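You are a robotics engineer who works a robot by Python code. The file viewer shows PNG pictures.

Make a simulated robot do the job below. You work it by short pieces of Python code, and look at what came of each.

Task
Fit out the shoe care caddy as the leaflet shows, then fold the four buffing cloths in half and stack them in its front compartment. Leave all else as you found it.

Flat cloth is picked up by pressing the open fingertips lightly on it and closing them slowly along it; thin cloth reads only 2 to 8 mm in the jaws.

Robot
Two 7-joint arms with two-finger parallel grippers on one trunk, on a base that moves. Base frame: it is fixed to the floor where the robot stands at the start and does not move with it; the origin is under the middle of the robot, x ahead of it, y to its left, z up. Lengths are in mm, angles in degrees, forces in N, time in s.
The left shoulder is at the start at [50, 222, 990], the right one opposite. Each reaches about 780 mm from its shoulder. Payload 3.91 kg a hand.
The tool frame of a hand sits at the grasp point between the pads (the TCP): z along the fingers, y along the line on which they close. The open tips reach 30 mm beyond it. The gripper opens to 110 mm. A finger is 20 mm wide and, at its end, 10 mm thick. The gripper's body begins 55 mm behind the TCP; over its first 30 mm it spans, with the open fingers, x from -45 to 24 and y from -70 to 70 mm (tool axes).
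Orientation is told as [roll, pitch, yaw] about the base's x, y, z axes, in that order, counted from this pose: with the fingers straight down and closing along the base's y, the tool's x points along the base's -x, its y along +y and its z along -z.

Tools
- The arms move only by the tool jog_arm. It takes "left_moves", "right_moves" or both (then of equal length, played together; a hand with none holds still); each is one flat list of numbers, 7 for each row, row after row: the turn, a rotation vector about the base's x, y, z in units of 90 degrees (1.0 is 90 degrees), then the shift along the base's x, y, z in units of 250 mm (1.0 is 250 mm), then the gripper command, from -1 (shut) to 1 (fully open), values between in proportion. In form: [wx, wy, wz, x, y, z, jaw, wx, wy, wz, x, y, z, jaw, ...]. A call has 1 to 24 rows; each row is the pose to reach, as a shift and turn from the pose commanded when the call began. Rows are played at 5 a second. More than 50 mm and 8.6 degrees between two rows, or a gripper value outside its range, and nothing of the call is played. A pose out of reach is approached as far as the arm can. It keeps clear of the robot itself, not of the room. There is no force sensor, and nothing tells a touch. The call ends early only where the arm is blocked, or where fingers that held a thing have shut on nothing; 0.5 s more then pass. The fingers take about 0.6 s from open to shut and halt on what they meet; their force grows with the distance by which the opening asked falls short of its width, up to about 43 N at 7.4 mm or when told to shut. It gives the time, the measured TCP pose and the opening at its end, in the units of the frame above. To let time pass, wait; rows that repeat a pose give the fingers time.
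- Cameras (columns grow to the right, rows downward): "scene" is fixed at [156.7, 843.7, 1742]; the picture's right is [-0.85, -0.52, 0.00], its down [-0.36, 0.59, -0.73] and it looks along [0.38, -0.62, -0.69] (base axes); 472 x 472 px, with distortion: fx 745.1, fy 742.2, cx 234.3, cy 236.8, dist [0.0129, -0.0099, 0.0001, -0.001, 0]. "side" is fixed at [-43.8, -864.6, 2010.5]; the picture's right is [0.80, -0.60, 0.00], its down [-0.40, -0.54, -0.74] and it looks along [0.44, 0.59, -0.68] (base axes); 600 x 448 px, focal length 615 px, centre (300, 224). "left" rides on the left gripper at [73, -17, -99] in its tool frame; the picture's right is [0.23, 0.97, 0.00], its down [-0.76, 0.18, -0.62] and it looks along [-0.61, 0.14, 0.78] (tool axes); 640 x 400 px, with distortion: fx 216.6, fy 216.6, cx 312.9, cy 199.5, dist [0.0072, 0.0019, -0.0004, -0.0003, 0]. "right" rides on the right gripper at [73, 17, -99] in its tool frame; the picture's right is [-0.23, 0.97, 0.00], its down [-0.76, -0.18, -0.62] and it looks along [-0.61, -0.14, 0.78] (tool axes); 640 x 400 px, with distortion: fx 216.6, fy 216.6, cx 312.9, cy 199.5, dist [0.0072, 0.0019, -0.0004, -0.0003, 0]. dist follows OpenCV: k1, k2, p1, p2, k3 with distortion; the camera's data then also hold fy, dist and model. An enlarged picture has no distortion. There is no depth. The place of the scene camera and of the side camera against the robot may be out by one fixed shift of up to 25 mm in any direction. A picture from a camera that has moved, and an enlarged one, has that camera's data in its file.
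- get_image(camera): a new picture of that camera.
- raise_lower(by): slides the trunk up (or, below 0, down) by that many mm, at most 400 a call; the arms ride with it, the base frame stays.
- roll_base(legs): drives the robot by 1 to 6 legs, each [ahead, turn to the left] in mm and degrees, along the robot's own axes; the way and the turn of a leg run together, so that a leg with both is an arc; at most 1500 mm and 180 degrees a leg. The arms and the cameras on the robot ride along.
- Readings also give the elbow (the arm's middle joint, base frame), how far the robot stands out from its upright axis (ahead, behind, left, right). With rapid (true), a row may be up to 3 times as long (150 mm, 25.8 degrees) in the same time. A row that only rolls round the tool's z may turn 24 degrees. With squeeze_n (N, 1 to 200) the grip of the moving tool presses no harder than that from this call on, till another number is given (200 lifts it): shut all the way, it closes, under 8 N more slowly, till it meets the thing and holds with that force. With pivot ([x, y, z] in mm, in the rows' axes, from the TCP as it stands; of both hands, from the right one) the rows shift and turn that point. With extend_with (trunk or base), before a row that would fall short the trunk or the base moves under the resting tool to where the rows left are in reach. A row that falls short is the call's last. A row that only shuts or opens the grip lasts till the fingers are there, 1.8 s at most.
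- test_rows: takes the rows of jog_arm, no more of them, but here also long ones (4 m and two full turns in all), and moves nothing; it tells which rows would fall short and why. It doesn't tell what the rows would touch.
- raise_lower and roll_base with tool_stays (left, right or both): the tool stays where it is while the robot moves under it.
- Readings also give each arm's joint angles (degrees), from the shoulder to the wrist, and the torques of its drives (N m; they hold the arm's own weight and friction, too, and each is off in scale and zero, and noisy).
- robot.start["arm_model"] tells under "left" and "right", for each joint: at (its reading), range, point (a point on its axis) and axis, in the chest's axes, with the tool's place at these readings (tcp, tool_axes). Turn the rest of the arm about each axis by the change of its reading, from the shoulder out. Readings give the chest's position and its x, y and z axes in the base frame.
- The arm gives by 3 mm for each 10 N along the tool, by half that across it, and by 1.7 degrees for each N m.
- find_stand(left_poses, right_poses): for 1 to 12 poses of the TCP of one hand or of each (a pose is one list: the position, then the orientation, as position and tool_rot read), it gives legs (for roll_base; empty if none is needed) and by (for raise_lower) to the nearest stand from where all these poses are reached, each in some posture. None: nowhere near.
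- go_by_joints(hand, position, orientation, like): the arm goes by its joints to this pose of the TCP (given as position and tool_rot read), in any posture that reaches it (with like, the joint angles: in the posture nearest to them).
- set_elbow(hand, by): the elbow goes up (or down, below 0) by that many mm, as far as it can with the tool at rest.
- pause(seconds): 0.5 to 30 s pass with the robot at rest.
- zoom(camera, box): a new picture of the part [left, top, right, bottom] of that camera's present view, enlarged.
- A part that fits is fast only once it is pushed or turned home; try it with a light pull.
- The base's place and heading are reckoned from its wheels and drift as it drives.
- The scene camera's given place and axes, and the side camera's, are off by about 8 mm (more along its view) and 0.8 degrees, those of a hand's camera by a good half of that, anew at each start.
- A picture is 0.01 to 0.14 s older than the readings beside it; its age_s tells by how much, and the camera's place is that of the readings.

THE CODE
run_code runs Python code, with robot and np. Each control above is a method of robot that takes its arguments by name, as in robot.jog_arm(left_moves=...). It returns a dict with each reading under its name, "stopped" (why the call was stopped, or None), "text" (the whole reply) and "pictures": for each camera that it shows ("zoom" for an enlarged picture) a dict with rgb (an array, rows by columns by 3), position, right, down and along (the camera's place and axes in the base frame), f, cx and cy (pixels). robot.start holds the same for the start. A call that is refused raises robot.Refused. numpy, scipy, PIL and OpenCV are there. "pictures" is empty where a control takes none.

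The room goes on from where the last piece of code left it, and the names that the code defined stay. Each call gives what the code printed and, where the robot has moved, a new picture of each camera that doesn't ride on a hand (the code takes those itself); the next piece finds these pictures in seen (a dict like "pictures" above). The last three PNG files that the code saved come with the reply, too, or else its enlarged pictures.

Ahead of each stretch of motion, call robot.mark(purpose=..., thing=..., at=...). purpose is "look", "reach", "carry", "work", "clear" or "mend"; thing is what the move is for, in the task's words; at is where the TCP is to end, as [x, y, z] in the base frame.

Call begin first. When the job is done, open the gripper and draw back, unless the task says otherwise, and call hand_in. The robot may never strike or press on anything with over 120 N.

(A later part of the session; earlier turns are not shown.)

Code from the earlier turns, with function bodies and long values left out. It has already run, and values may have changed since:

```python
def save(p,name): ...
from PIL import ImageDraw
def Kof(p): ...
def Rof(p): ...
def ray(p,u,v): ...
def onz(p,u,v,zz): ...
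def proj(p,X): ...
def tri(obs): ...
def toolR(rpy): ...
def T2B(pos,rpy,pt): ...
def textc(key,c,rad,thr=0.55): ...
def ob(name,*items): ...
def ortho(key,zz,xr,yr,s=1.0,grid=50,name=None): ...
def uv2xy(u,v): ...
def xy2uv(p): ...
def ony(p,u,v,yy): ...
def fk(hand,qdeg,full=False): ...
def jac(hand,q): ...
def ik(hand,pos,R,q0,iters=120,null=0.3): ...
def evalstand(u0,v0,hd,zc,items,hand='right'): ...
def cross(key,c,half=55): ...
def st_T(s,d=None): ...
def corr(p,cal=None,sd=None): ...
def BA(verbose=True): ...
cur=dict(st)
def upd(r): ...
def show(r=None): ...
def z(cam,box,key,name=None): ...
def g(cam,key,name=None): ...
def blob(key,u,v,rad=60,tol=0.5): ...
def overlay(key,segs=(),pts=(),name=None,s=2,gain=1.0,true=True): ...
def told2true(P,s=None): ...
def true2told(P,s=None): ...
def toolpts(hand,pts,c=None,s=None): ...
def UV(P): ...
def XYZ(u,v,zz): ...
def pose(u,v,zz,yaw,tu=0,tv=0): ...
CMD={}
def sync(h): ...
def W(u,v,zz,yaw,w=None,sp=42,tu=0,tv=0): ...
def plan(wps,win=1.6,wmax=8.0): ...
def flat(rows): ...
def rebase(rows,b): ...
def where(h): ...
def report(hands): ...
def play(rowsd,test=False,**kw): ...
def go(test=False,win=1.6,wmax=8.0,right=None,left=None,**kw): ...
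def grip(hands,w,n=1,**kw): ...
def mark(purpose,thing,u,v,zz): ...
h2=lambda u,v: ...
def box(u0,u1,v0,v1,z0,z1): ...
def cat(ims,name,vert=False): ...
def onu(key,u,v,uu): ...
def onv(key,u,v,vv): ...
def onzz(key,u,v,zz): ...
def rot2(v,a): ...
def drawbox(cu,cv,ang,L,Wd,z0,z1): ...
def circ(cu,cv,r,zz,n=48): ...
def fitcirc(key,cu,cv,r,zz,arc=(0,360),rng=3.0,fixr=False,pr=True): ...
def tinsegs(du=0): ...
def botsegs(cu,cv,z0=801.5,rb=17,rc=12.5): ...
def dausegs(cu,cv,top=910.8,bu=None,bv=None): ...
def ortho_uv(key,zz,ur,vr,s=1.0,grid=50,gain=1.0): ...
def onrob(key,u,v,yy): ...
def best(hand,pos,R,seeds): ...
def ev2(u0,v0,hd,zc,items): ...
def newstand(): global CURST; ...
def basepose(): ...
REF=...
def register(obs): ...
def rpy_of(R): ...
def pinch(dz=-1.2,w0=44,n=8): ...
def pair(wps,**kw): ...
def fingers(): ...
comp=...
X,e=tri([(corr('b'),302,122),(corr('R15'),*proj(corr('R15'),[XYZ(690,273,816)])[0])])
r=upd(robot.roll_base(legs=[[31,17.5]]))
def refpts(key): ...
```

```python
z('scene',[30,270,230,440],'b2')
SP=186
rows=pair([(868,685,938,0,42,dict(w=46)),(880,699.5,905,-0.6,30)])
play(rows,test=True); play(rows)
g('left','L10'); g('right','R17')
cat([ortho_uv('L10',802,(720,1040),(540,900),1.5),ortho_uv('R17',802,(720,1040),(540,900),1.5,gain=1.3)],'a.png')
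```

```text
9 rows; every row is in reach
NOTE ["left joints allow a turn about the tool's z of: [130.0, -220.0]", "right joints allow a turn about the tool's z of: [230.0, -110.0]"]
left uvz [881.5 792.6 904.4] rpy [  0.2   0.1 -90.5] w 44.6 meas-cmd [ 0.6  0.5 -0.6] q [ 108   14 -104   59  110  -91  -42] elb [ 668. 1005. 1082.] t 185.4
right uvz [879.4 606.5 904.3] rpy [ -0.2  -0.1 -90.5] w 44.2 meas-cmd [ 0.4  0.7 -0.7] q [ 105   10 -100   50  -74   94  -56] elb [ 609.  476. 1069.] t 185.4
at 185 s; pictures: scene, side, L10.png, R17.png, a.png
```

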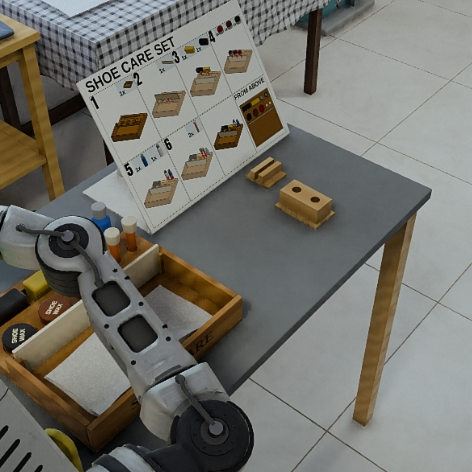

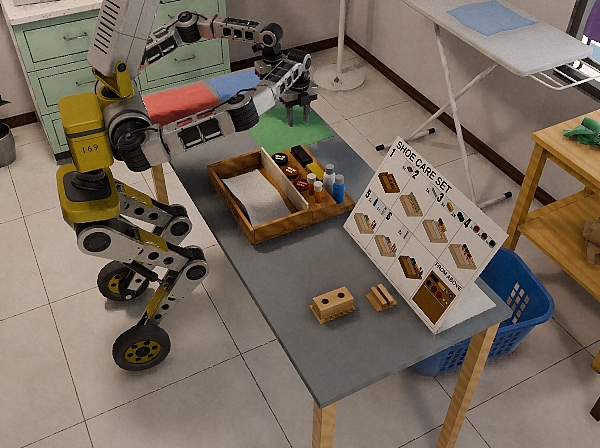

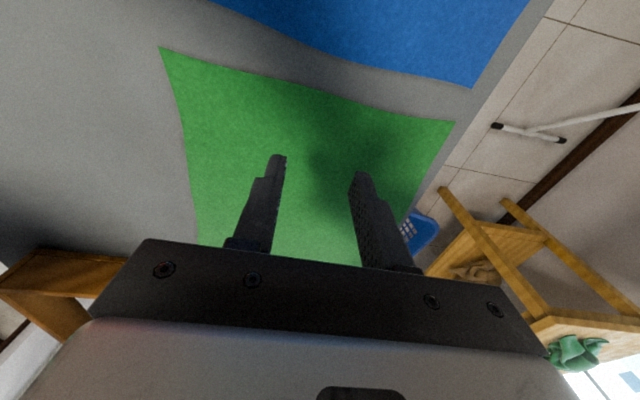

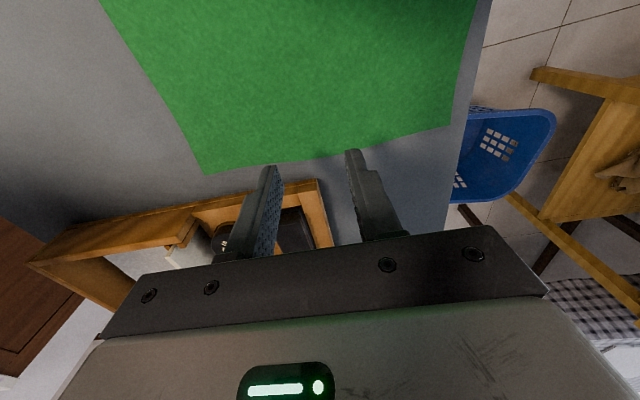

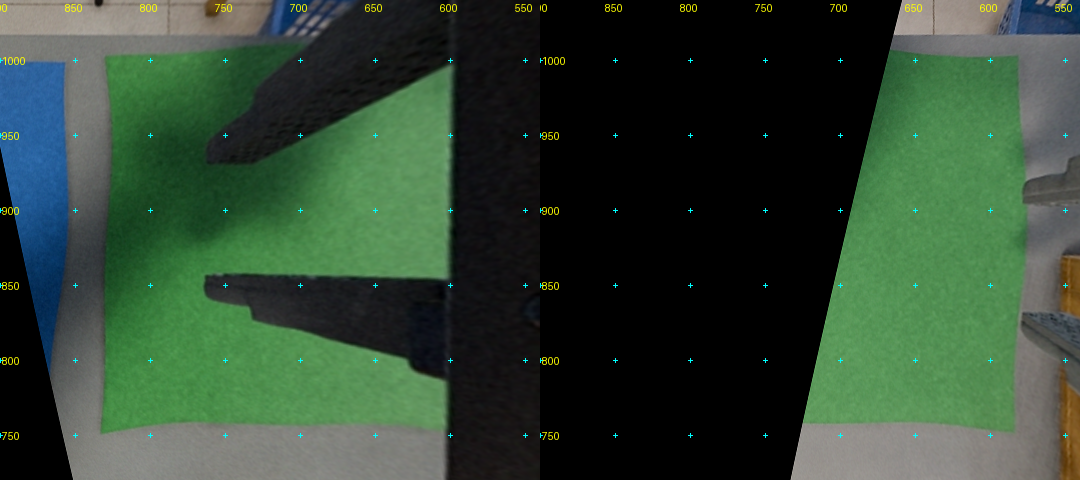

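```python
play(pair([(879.3,702.5,843,-0.3,24),(879.3,702.5,828,-0.3,6)],win=1.2))
mark('work','green buffing cloth',879,609,831)
def pinch(w0=46,n=10):
    rows=np.array([[0,0,0,0,0,0,w] for w in list(np.linspace(w0,0,n+1)[1:])+[0]],float)
    return play({'right':rows,'left':rows.copy()})
pinch()
g('left','L10'); g('right','R17')
```

```text
NOTE ["left joints allow a turn about the tool's z of: [130.0, -220.0]", "right joints allow a turn about the tool's z of: [230.0, -110.0]"]
left uvz [879.8 795.5 831. ] rpy [  0.3   0.1 -90.4] w 44.6 meas-cmd [0.  0.4 3. ] q [ 102   16 -107   64  106  -83  -40] elb [ 676. 1014. 1049.] t 187.5
right uvz [878.5 609.  831.4] rpy [  0.2  -0.1 -90.2] w 44.2 meas-cmd [-0.3  0.2  3.4] q [  98   12 -102   55  -78   86  -54] elb [ 614.  468. 1034.] t 187.5
NOTE ["left joints allow a turn about the tool's z of: [130.0, -220.0]", "right joints allow a turn about the tool's z of: [230.0, -110.0]"]
right uvz [878.6 609.2 831.4] rpy [  0.2  -0.3 -90.3] w 2.3 meas-cmd [-0.2  0.4  3.4] q [  98   12 -102   54  -78   86  -54] elb [ 614.  469. 1035.] t 191.9
left uvz [879.3 795.3 831. ] rpy [  0.2  -0.2 -90. ] w 0.0 meas-cmd [-0.4  0.2  3. ] q [ 102   16 -107   64  106  -83  -39] elb [ 676. 1015. 1049.] t 191.9
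at 192 s; pictures: scene, side, L10.png, R17.png
```

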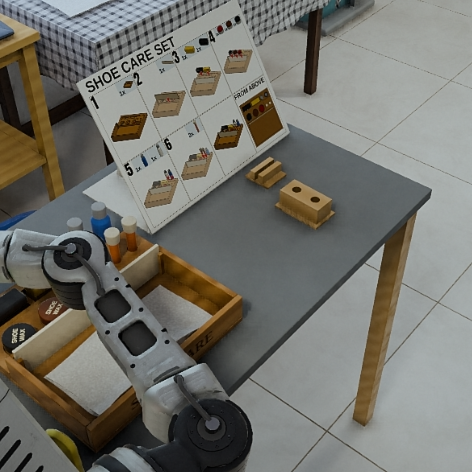

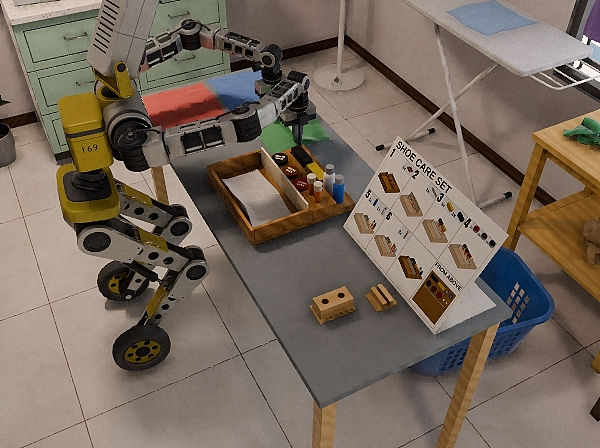

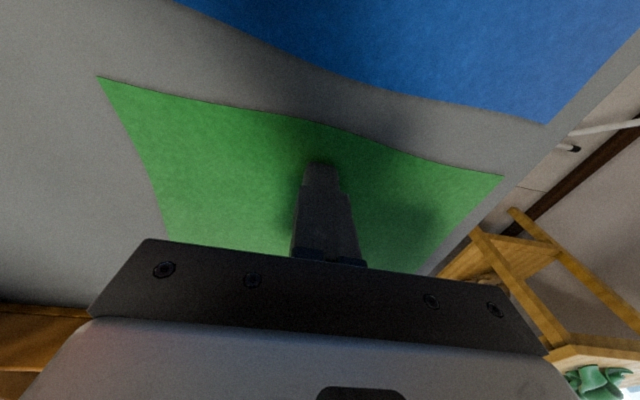

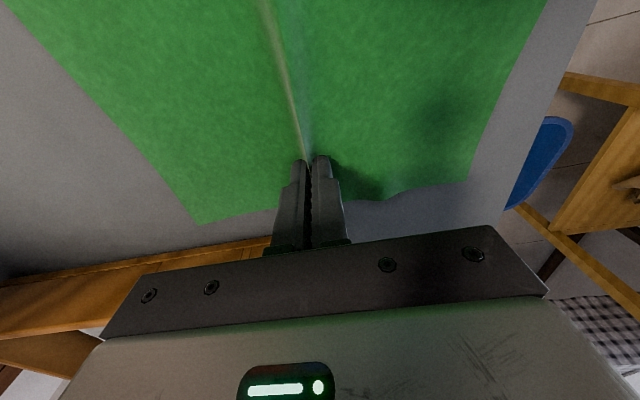

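```python
print([onzz('L10',*p,802).round(1) for p in[(96,76),(503,176)]],[onzz('R17',*p,802).round(1) for p in[(197,225),(467,182)]])
mark('mend','green buffing cloth',879.3,796,830)
go(left=[W(879.3,795,839,-90.3,0,sp=8),W(879.3,796,839,-90.3,46),dict(W(879.3,796,839,-90.3,46),t=1)],win=1.0)
z('left',[200,80,440,230],'a0')
go(left=[W(879.3,796,828,-90.3,46,sp=6)],win=1.0)
def close1(h,w0=46,n=9):
    r=play({h:np.array([[0,0,0,0,0,0,w] for w in list(np.linspace(w0,0,n+1)[1:])+[0]],float)})
    if r['stopped'] and cur[h+'_width']>5:
        w0=cur[h+'_width']; CMD[h][2]=w0; n=int(np.ceil(w0/5.5))
        r=play({h:np.array([[0,0,0,0,0,-2,w] for w in list(np.linspace(w0,0,n+1)[1:])+[0]],float)})
    return r
close1('left')
g('left','L10'); z('left',[200,80,440,230],'a1')
```

```text
[array([756.7, 828.2, 802. ]), array([1002. ,  821.9,  802. ])] [array([772.3, 579.2, 802. ]), array([982.9, 573.9, 802. ])]
NOTE ["left joints allow a turn about the tool's z of: [130.0, -220.0]"]
left uvz [879.1 796.6 839.2] rpy [  0.1   0.  -90.5] w 45.8 meas-cmd [-0.2  0.6  0.2] q [ 102   16 -106   64  106  -84  -40] elb [ 675. 1015. 1052.] t 193.0
NOTE ["left joints allow a turn about the tool's z of: [130.0, -220.0]"]
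left uvz [879.1 796.  831. ] rpy [  0.2   0.  -90.5] w 45.8 meas-cmd [-0.2 -0.   3. ] q [ 101   16 -106   64  106  -83  -40] elb [ 676. 1016. 1048.] t 193.9
NOTE ["left joints allow a turn about the tool's z of: [130.0, -220.0]"]
left uvz [878.8 795.9 831. ] rpy [  0.4   0.2 -90.3] w 2.1 meas-cmd [-0.5 -0.1  3. ] q [ 101   16 -106   64  105  -83  -39] elb [ 676. 1016. 1048.] t 198.3
at 198 s; pictures: scene, side, a0.png, L10.png, a1.png
```

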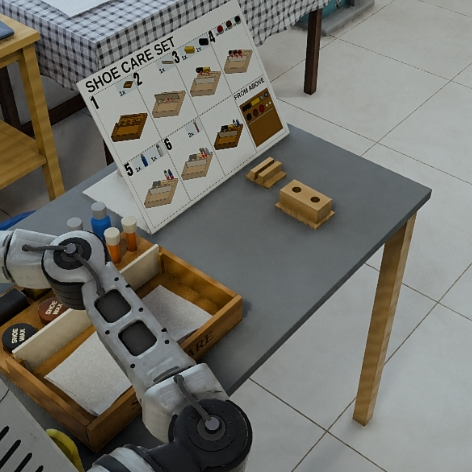

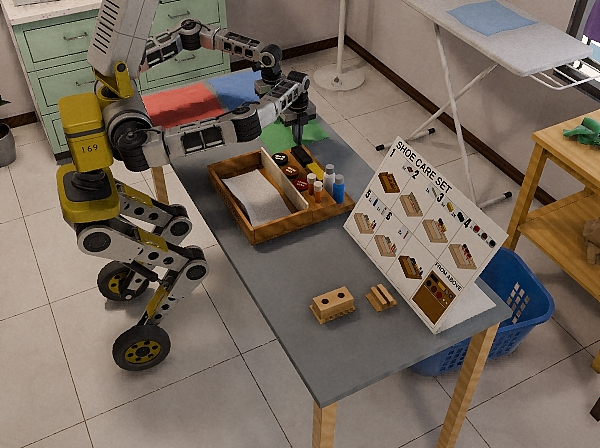

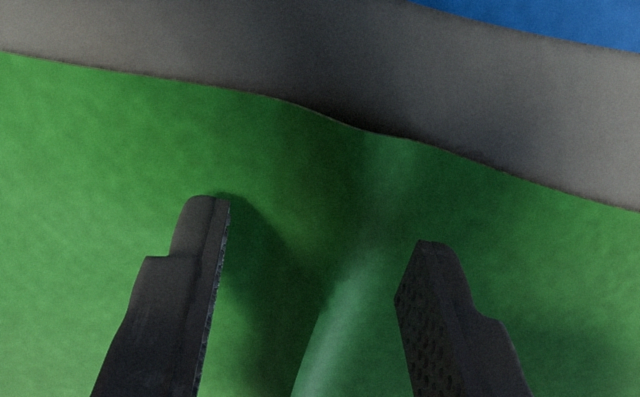

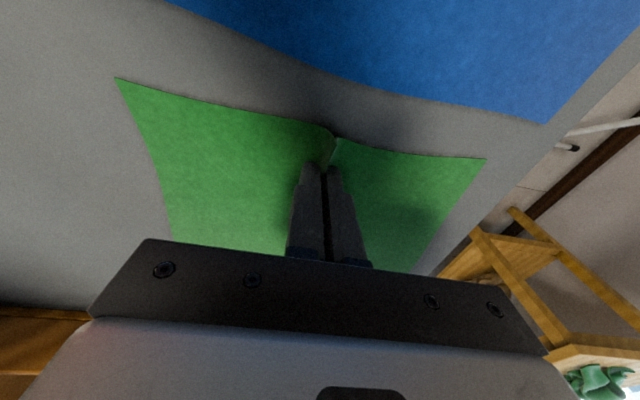

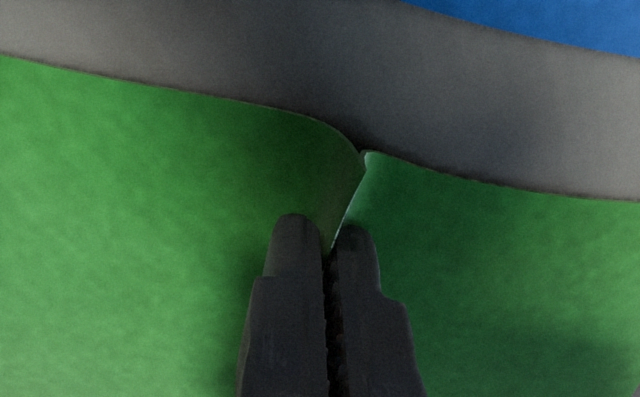

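```python
def lift_setup():
    global SP
    PL,_=where('left'); PR,_=where('right'); SP=np.linalg.norm((PL-PR)[:2]); return (PL+PR)/2,np.degrees(np.arctan2(-(PL-PR)[0],(PL-PR)[1]))
print([onzz('L10',*p,802).round(1) for p in[(114,77),(486,158)]],cur['right_width'])
cen,ang0=lift_setup(); print(SP,cen,ang0)
mark('work','green buffing cloth',700,610,1010)
rows=pair([(cen[0],cen[1],915,ang0,22),(850,702,985,0,28),(700,705,1012,6,36)],win=2.0)
play(rows,test=True); play(rows)
assert min(cur['left_width'],cur['right_width'])>1
mark('carry','green buffing cloth',696,302,970)
r=upd(robot.roll_base(legs=[[-31,-17.5]])); print(r['stopped'])
newstand(); print(basepose()); report(['left','right'])
g('left','L11'); g('right','R18'); refpts('R18').save('b.png'); z('side',[170,70,330,200],'a')
```

```text
[array([765.3, 831.2, 802. ]), array([981.4, 831.4, 802. ])] 2.3
186.66001178613487 [878.78 702.57 831.2 ] -0.03341585422982567
14 rows; every row is in reach
NOTE ["left joints allow a turn about the tool's z of: [170.0, -210.0]", "right joints allow a turn about the tool's z of: [230.0, -140.0]"]
left uvz [ 690.1  797.6 1011.9] rpy [  0.1  -0.  -83.9] w 2.1 meas-cmd [-0.2  0.2 -0.1] q [128  29 -96 101 125 -96  -5] elb [ 612. 1084. 1160.] t 201.6
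right uvz [ 709.3  612.1 1012.4] rpy [ -0.   -0.2 -84.2] w 2.1 meas-cmd [-0.4  0.6  0.4] q [122  30 -92  95 -61 101 -35] elb [ 537.  387. 1138.] t 201.6
None
(array([291.9 , 762.63]), np.float64(-23.949057211588823))
left uvz [ 655.2  688.9 1011.9] rpy [   0.1    0.  -101.8] w 2.1 meas-cmd [0. 0. 0.] q [128  29 -96 101 125 -96  -5] elb [ 665.  983. 1160.] t 203.2
right uvz [ 616.9  505.9 1012. ] rpy [   0.    -0.2 -102.1] w 2.1 meas-cmd [0. 0. 0.] q [122  30 -93  95 -61 101 -35] elb [ 377.  343. 1137.] t 203.2
at 204 s; pictures: scene, side, R18.png, b.png, a.png
```

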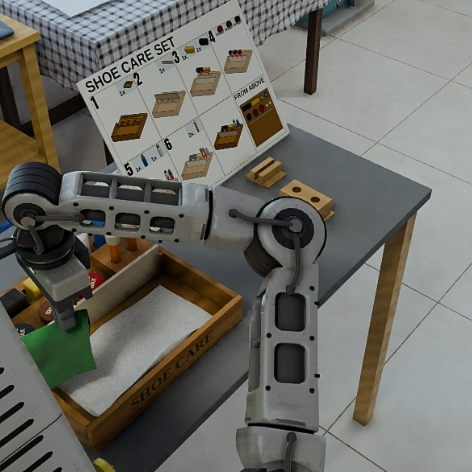

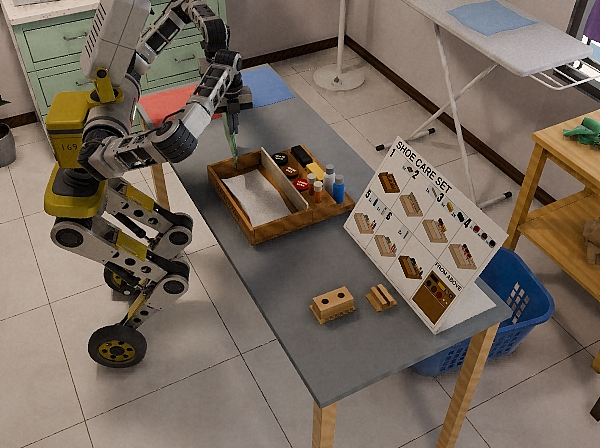

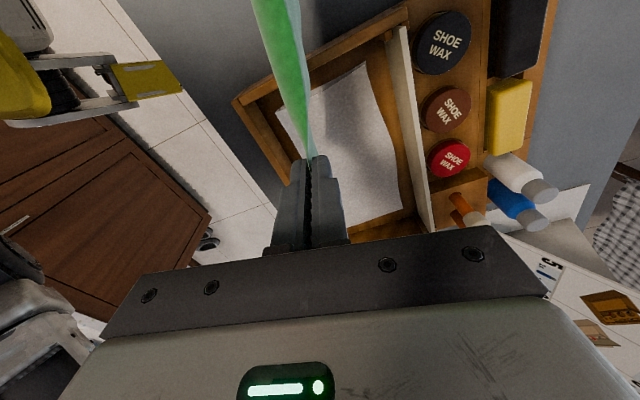

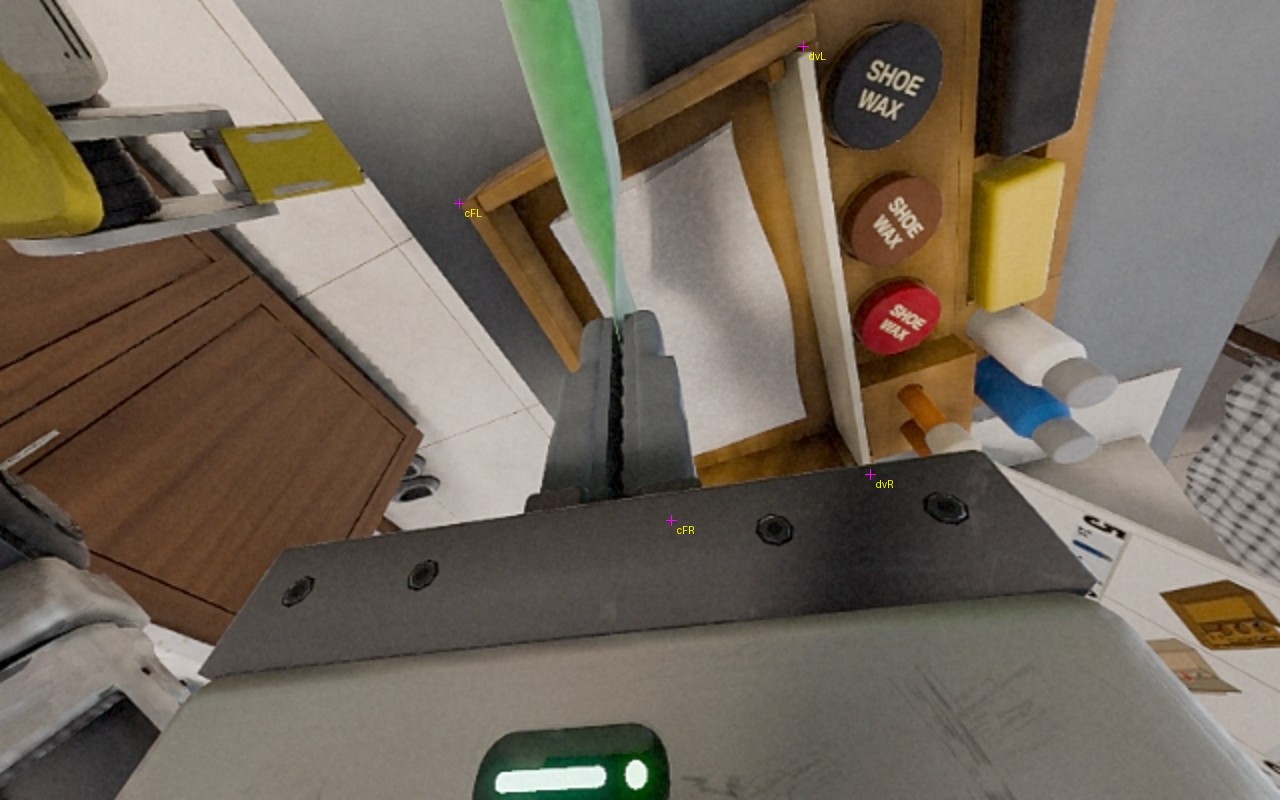

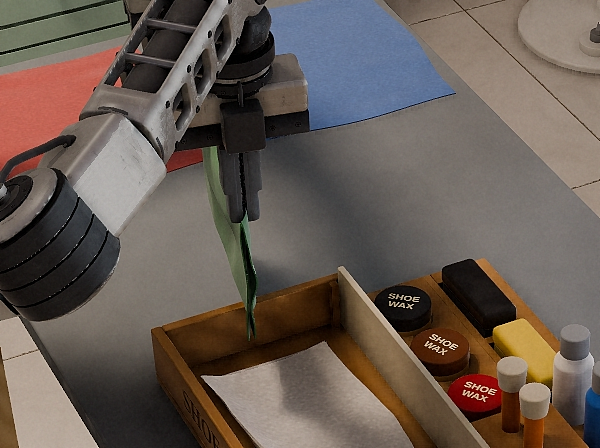

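```python
register([('cFL','R18',*h2(464,207)),('dvL','R18',*h2(806,52))])
rows=pair([(675,415,1010,-1,36),(692,394.5,997,0,22),(694,394.5,968,0,18)],win=2.0)
play(rows,test=True); play(rows)
z('side',[220,120,340,230],'a'); z('scene',[0,220,250,470],'b')
overlay('a',fingers()+comp,name='a.png',gain=1.2); overlay('b',fingers()+comp,name='b.png',gain=1.2)
```

```text
stand 5 [ 10.28 -19.39   1.25] -> [ 10.03 -16.72   1.22] res [ 0. -0. -0.  0.]
(array([291.27, 765.24]), np.float64(-23.98300480571266))
11 rows; every row is in reach
NOTE ["left joints allow a turn about the tool's z of: [160.0, -190.0]", "right joints allow a turn about the tool's z of: [260.0, -80.0]"]
left uvz [694.  486.6 968. ] rpy [  0.1   0.3 -90.4] w 2.1 meas-cmd [-0.  -0.8  0. ] q [ 116  -13 -101   43  119  -97  -11] elb [ 613.  771. 1115.] t 207.3
right uvz [693.6 299.7 967.8] rpy [  0.1   0.1 -90.4] w 2.1 meas-cmd [-0.4 -0.8 -0.2] q [111  32 -97  56 -77 103 -89] elb [ 391.  327. 1087.] t 207.3
at 208 s; pictures: scene, side, a.png, b.png
```

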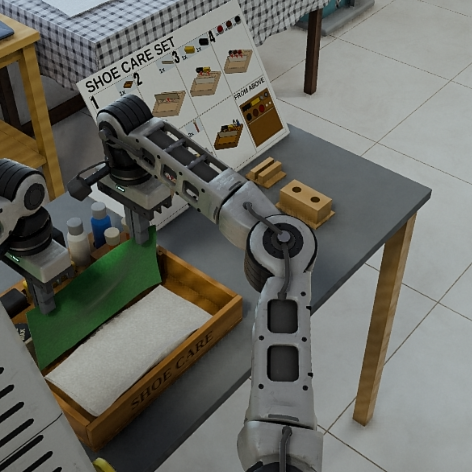

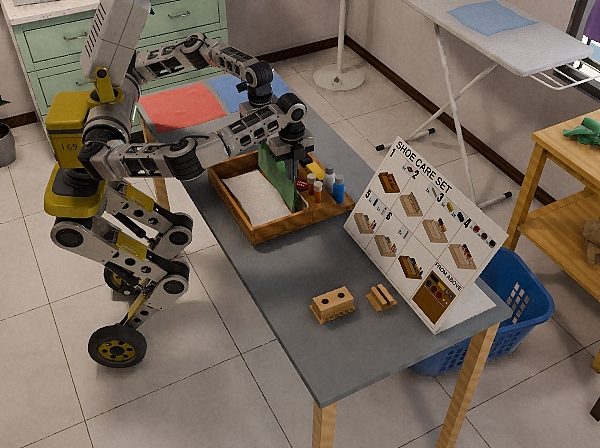

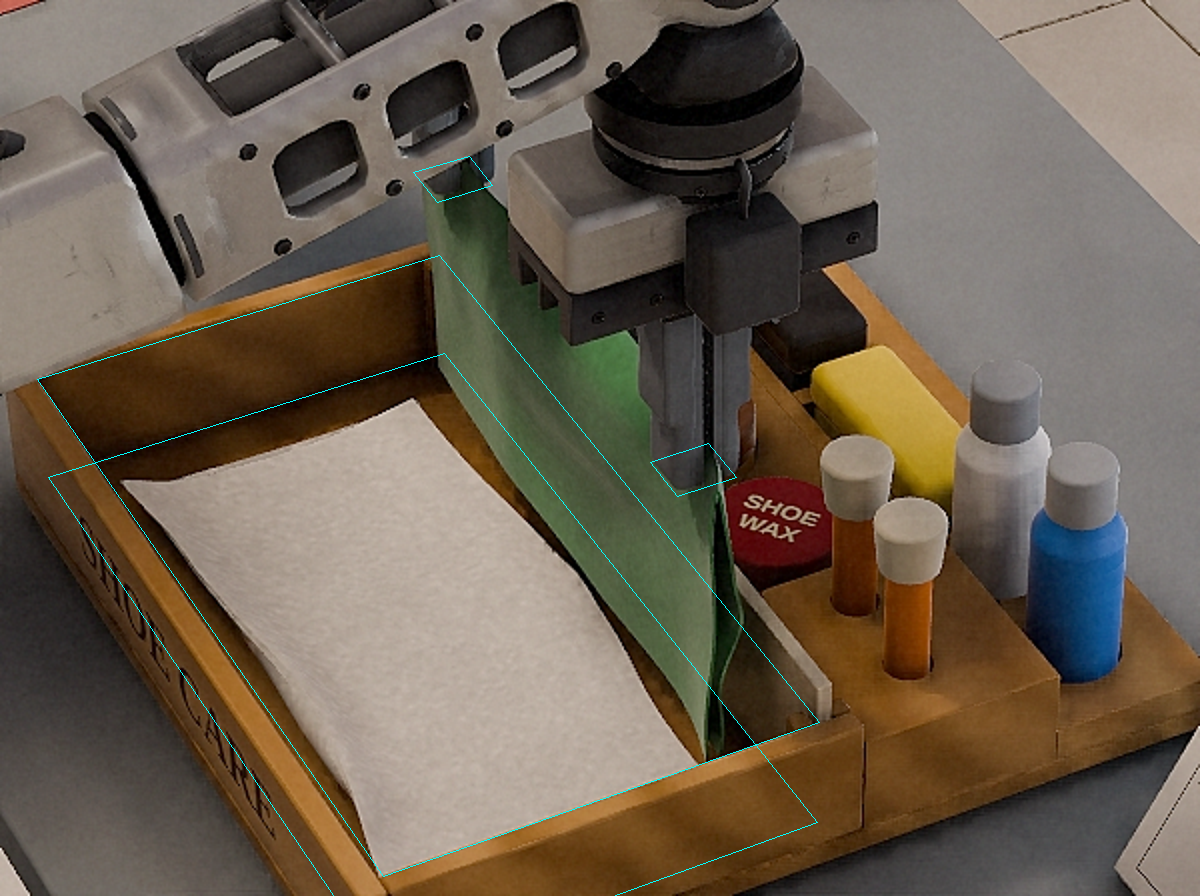

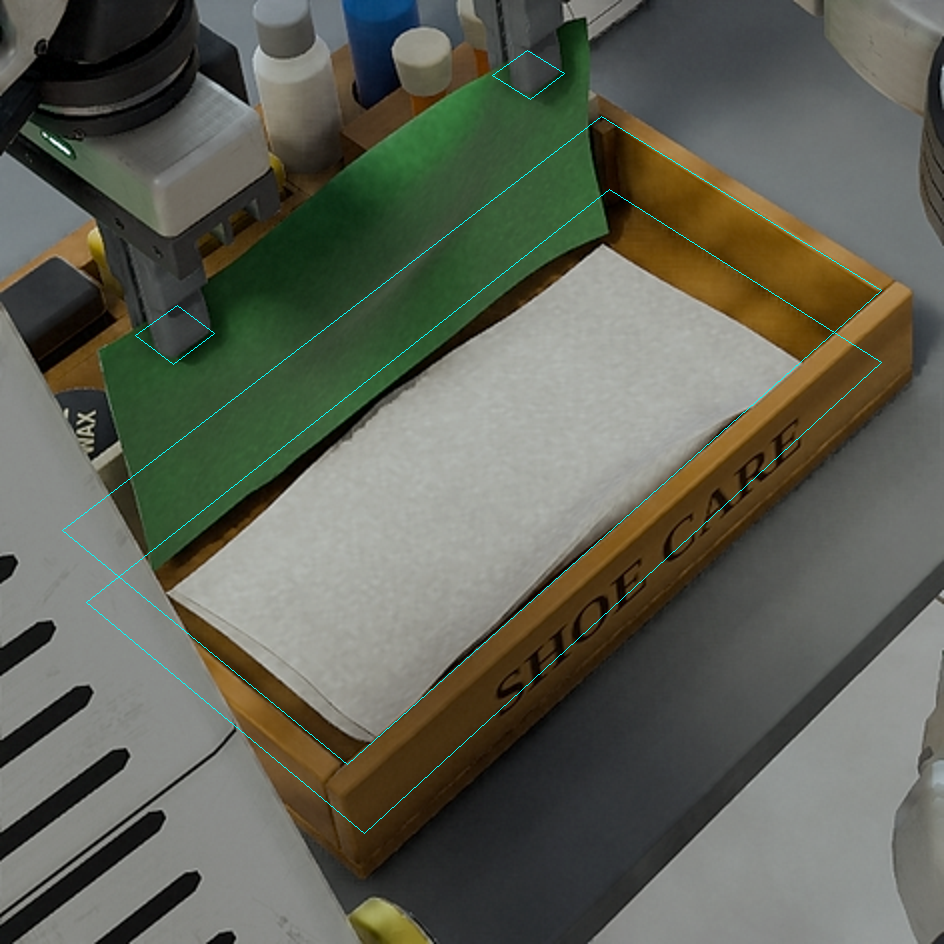

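```python
def lay(dz,uend=585,v=395):
    rows=pair([(686,v,953+dz,0,12),(659,v,933+dz,0,16),(625,v,899+dz,0,18),(597,v,865+dz,0,16),(uend,v,849+dz,0,10)],win=1.4)
    return play(rows)
lay(2.5)
g('left','L7'); g('right','R14'); z('scene',[0,220,250,470],'b')
mark('clear','green buffing cloth',610,310,945)
grip(['left','right'],22)
play(pair([(585,395,888,0,14),(610,400,948,0,30,dict(w=46))]))
g('left','L8'); g('right','R15'); z('side',[200,130,330,250],'a'); z('scene',[0,220,250,470],'b')
cat([ortho_uv('b',819,(520,740),(220,570),2.0),ortho_uv('a',819,(520,740),(220,570),2.0)],'c.png')
```

```text
NOTE ["left joints allow a turn about the tool's z of: [190.0, -160.0]", "right joints allow a turn about the tool's z of: [250.0, -90.0]"]
left uvz [584.7 487.1 851.9] rpy [  0.    0.1 -90.1] w 2.1 meas-cmd [-0.4 -0.8  0.4] q [ 111  -12 -105   74  115  -78   15] elb [ 627.  773. 1093.] t 211.2
right uvz [584.4 300.5 852.1] rpy [  0.1   0.1 -89.9] w 2.1 meas-cmd [-0.6 -0.5  0.6] q [ 105   58 -101   97  -82   90  -76] elb [ 276.  266. 1036.] t 211.2
NOTE ["left joints allow a turn about the tool's z of: [190.0, -160.0]", "right joints allow a turn about the tool's z of: [250.0, -90.0]"]
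left uvz [584.6 487.2 851.9] rpy [  0.    0.1 -90.1] w 22.1 meas-cmd [-0.4 -0.7  0.4] q [ 111  -12 -105   74  115  -78   15] elb [ 627.  773. 1093.] t 212.0
right uvz [584.4 300.6 851. ] rpy [  0.1   0.1 -89.9] w 22.1 meas-cmd [-0.6 -0.4 -0.5] q [ 105   58 -101   97  -82   90  -76] elb [ 276.  266. 1036.] t 212.0
NOTE ["left joints allow a turn about the tool's z of: [180.0, -180.0]", "right joints allow a turn about the tool's z of: [250.0, -90.0]"]
left uvz [609.7 492.6 948.1] rpy [  0.    0.  -90.1] w 46.0 meas-cmd [-0.3 -0.3  0.1] q [ 119  -10 -100   66  122  -89    7] elb [ 617.  789. 1132.] t 213.9
right uvz [609.3 306.  948. ] rpy [ -0.1  -0.2 -89.9] w 46.2 meas-cmd [-0.7  0.1  0. ] q [114  50 -98  85 -76 102 -78] elb [ 308.  282. 1075.] t 213.9
at 214 s; pictures: scene, side, a.png, b.png, c.png
```

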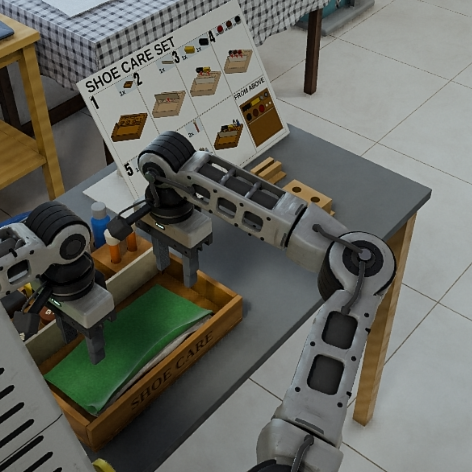

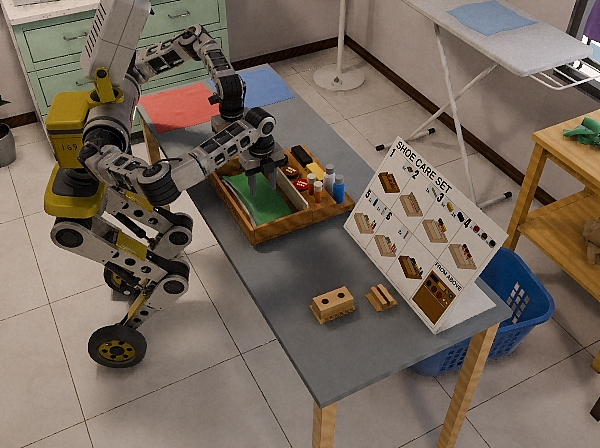

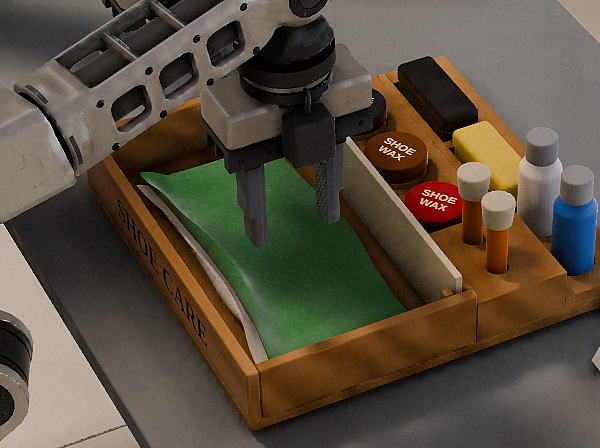

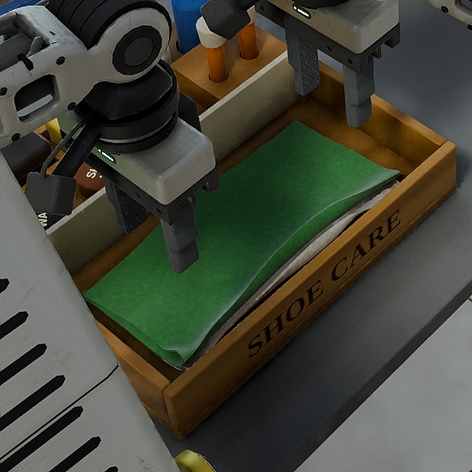

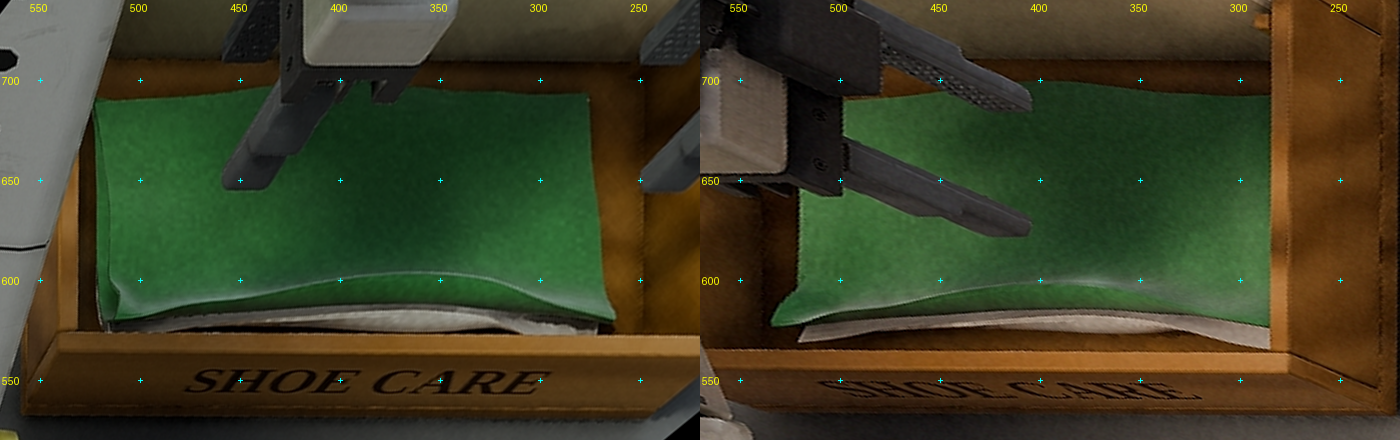

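```python
z('scene',[70,290,230,440],'b2'); z('side',[215,165,295,230],'a2')
overlay('b2',name='b.png',gain=1.6); overlay('a2',name='c.png',gain=1.6); cat([overlay('L8',gain=1.8).crop((400,0,1000,560)),overlay('R15',gain=1.8).crop((350,0,950,560))],'a.png')
```

```text
at 214 s; pictures: b.png, c.png, a.png
```

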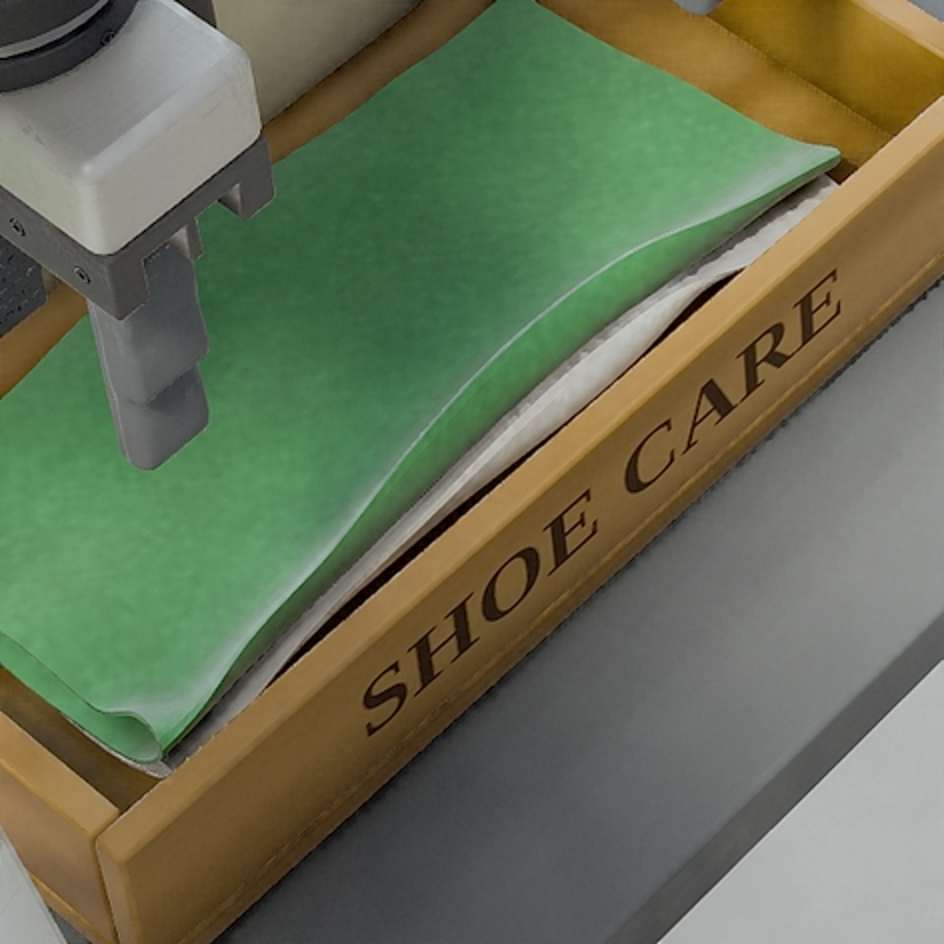

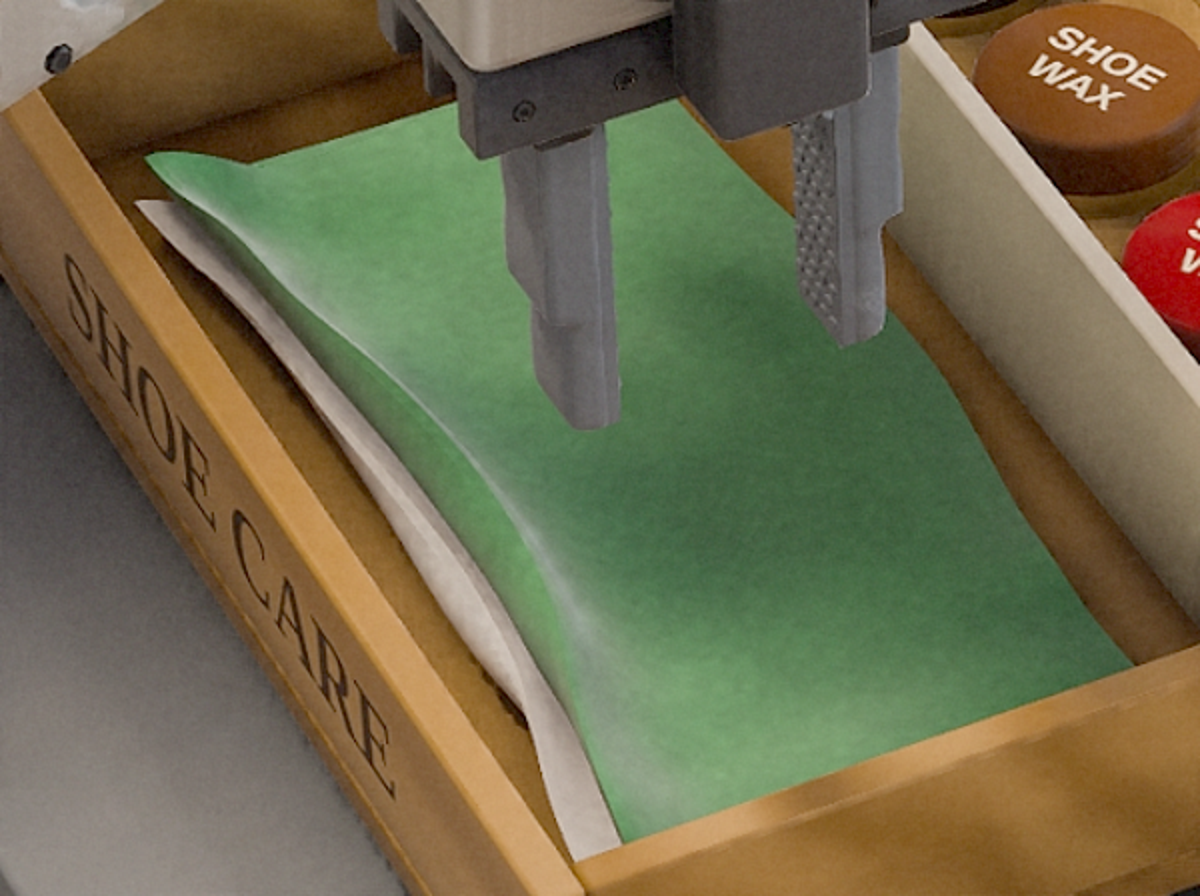

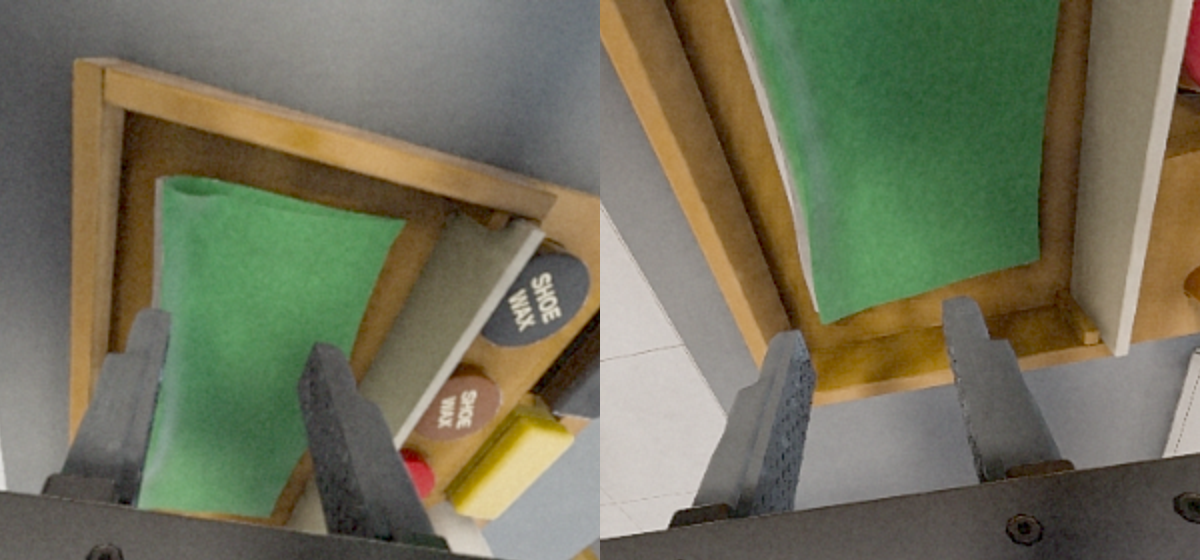

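```python
def crest(k1,c1,k2,c2):
    c2=np.array(c2,float); t=np.linspace(0,len(c2)-1,200); D=np.stack([np.interp(t,np.arange(len(c2)),c2[:,i]) for i in(0,1)],1)
    for p in c1:
        b=min((tri([(corr(k1),*h2(*p)),(corr(k2),*h2(*d_))]) for d_ in D[::2]),key=lambda x:x[1].sum()); print(UV(b[0]).round(0),b[1].round(1))
crest('b2',[(290,597),(380,485),(460,388),(540,312),(640,245),(740,205)],'a2',[(146,158),(230,232),(310,312),(400,385),(480,475),(540,570),(570,690),(620,835)])
```

```text
[619. 441. 769.] [0. 0.]
[596. 424. 821.] [0. 0.]
[583. 403. 849.] [0.8 0.8]
[575. 381. 866.] [0. 0.]
[584. 337. 845.] [0.1 0.1]
[577. 306. 839.] [0.2 0.2]
at 214 s; pictures: none, as the robot has not moved
```

```python
mark('work','green buffing cloth',577,378,850)
go(right=[W(593,372,905,-90,0,sp=35),W(590,376,872,-90,0,sp=18),W(577,376,851,-90,0,sp=8),W(577,376,846.5,-90,0,sp=4)],
   left=[W(610,570,950,-90,sp=40),W(610,572,950,-90),W(610,572,950,-90),W(610,572,950,-90)],win=1.2)
z('scene',[70,290,230,440],'b2'); z('side',[215,165,295,230],'a2'); g('right','R15')
```

```text
NOTE ["left joints allow a turn about the tool's z of: [190.0, -180.0]", "right joints allow a turn about the tool's z of: [230.0, -110.0]"]
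right uvz [576.7 375.6 846.4] rpy [ -0.2   0.1 -89.9] w 0.0 meas-cmd [-0.3 -0.4 -0.1] q [ 104   55 -100  109  -82   89  -62] elb [ 292.  270. 1038.] t 216.2
left uvz [609.6 571.7 950.1] rpy [  0.    0.  -90.1] w 46.0 meas-cmd [-0.4 -0.3  0.1] q [122   6 -99  90 122 -86  14] elb [ 651.  862. 1151.] t 216.2
at 216 s; pictures: scene, side, b2.png, a2.png, R15.png
```

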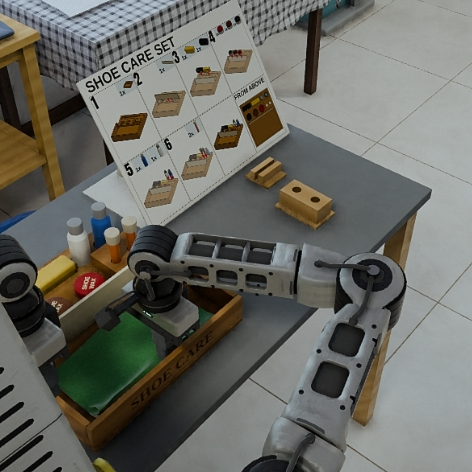

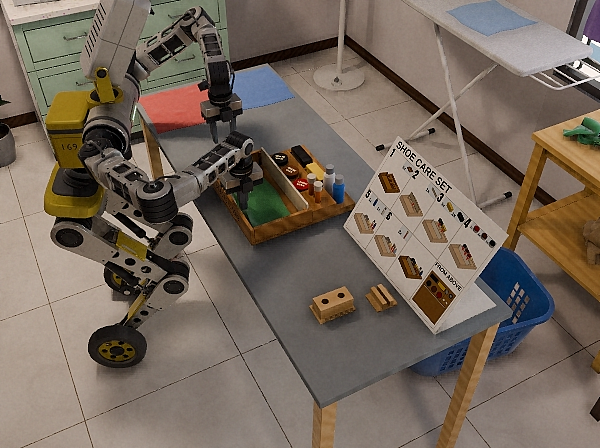

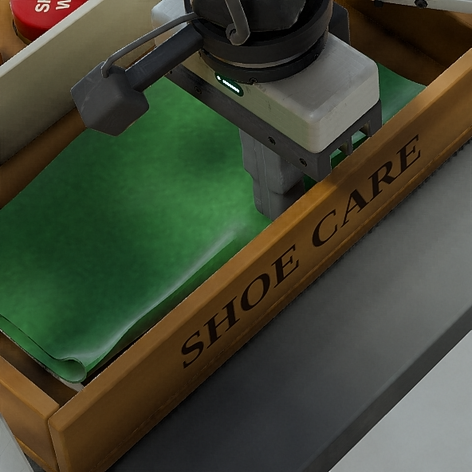

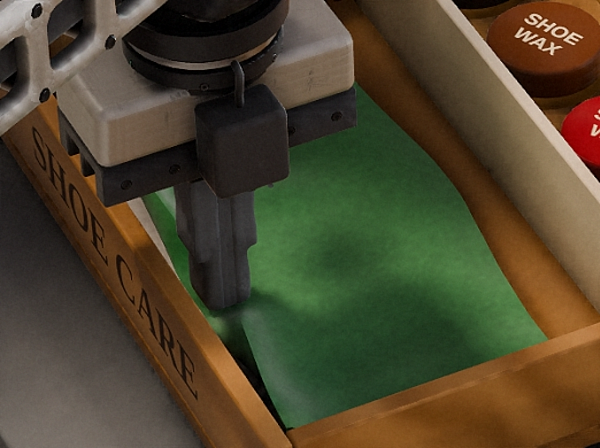

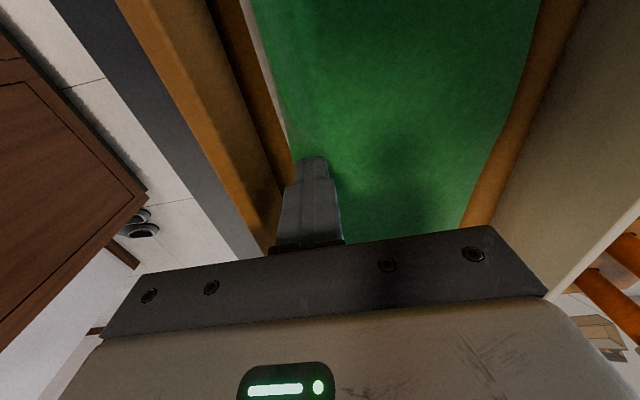

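```python
mark('clear','green buffing cloth',600,420,950)
go(right=[W(577,376,885,-90,0,sp=18),W(600,440,950,-90,46,sp=35)],left=[W(610,590,950,-90,sp=40),W(610,640,950,-90)])
z('scene',[70,290,230,440],'b2'); z('side',[215,165,295,230],'a2'); g('right','R15')
overlay('b2',name='b.png',gain=1.6); overlay('a2',name='c.png',gain=1.6)
```

```text
NOTE ["left joints allow a turn about the tool's z of: [200.0, -190.0]", "right joints allow a turn about the tool's z of: [240.0, -120.0]"]
right uvz [599.9 440.3 950.7] rpy [ -0.1  -0.  -89.9] w 46.0 meas-cmd [-0.1  0.3  0.7] q [115  43 -94 103 -69  99 -53] elb [ 339.  299. 1091.] t 218.0
left uvz [610.1 640.  950. ] rpy [ -0.   -0.1 -90.1] w 46.0 meas-cmd [0.1 0.  0. ] q [125  19 -99 105 122 -85  16] elb [ 666.  928. 1156.] t 218.0
at 218 s; pictures: scene, side, R15.png, b.png, c.png
```

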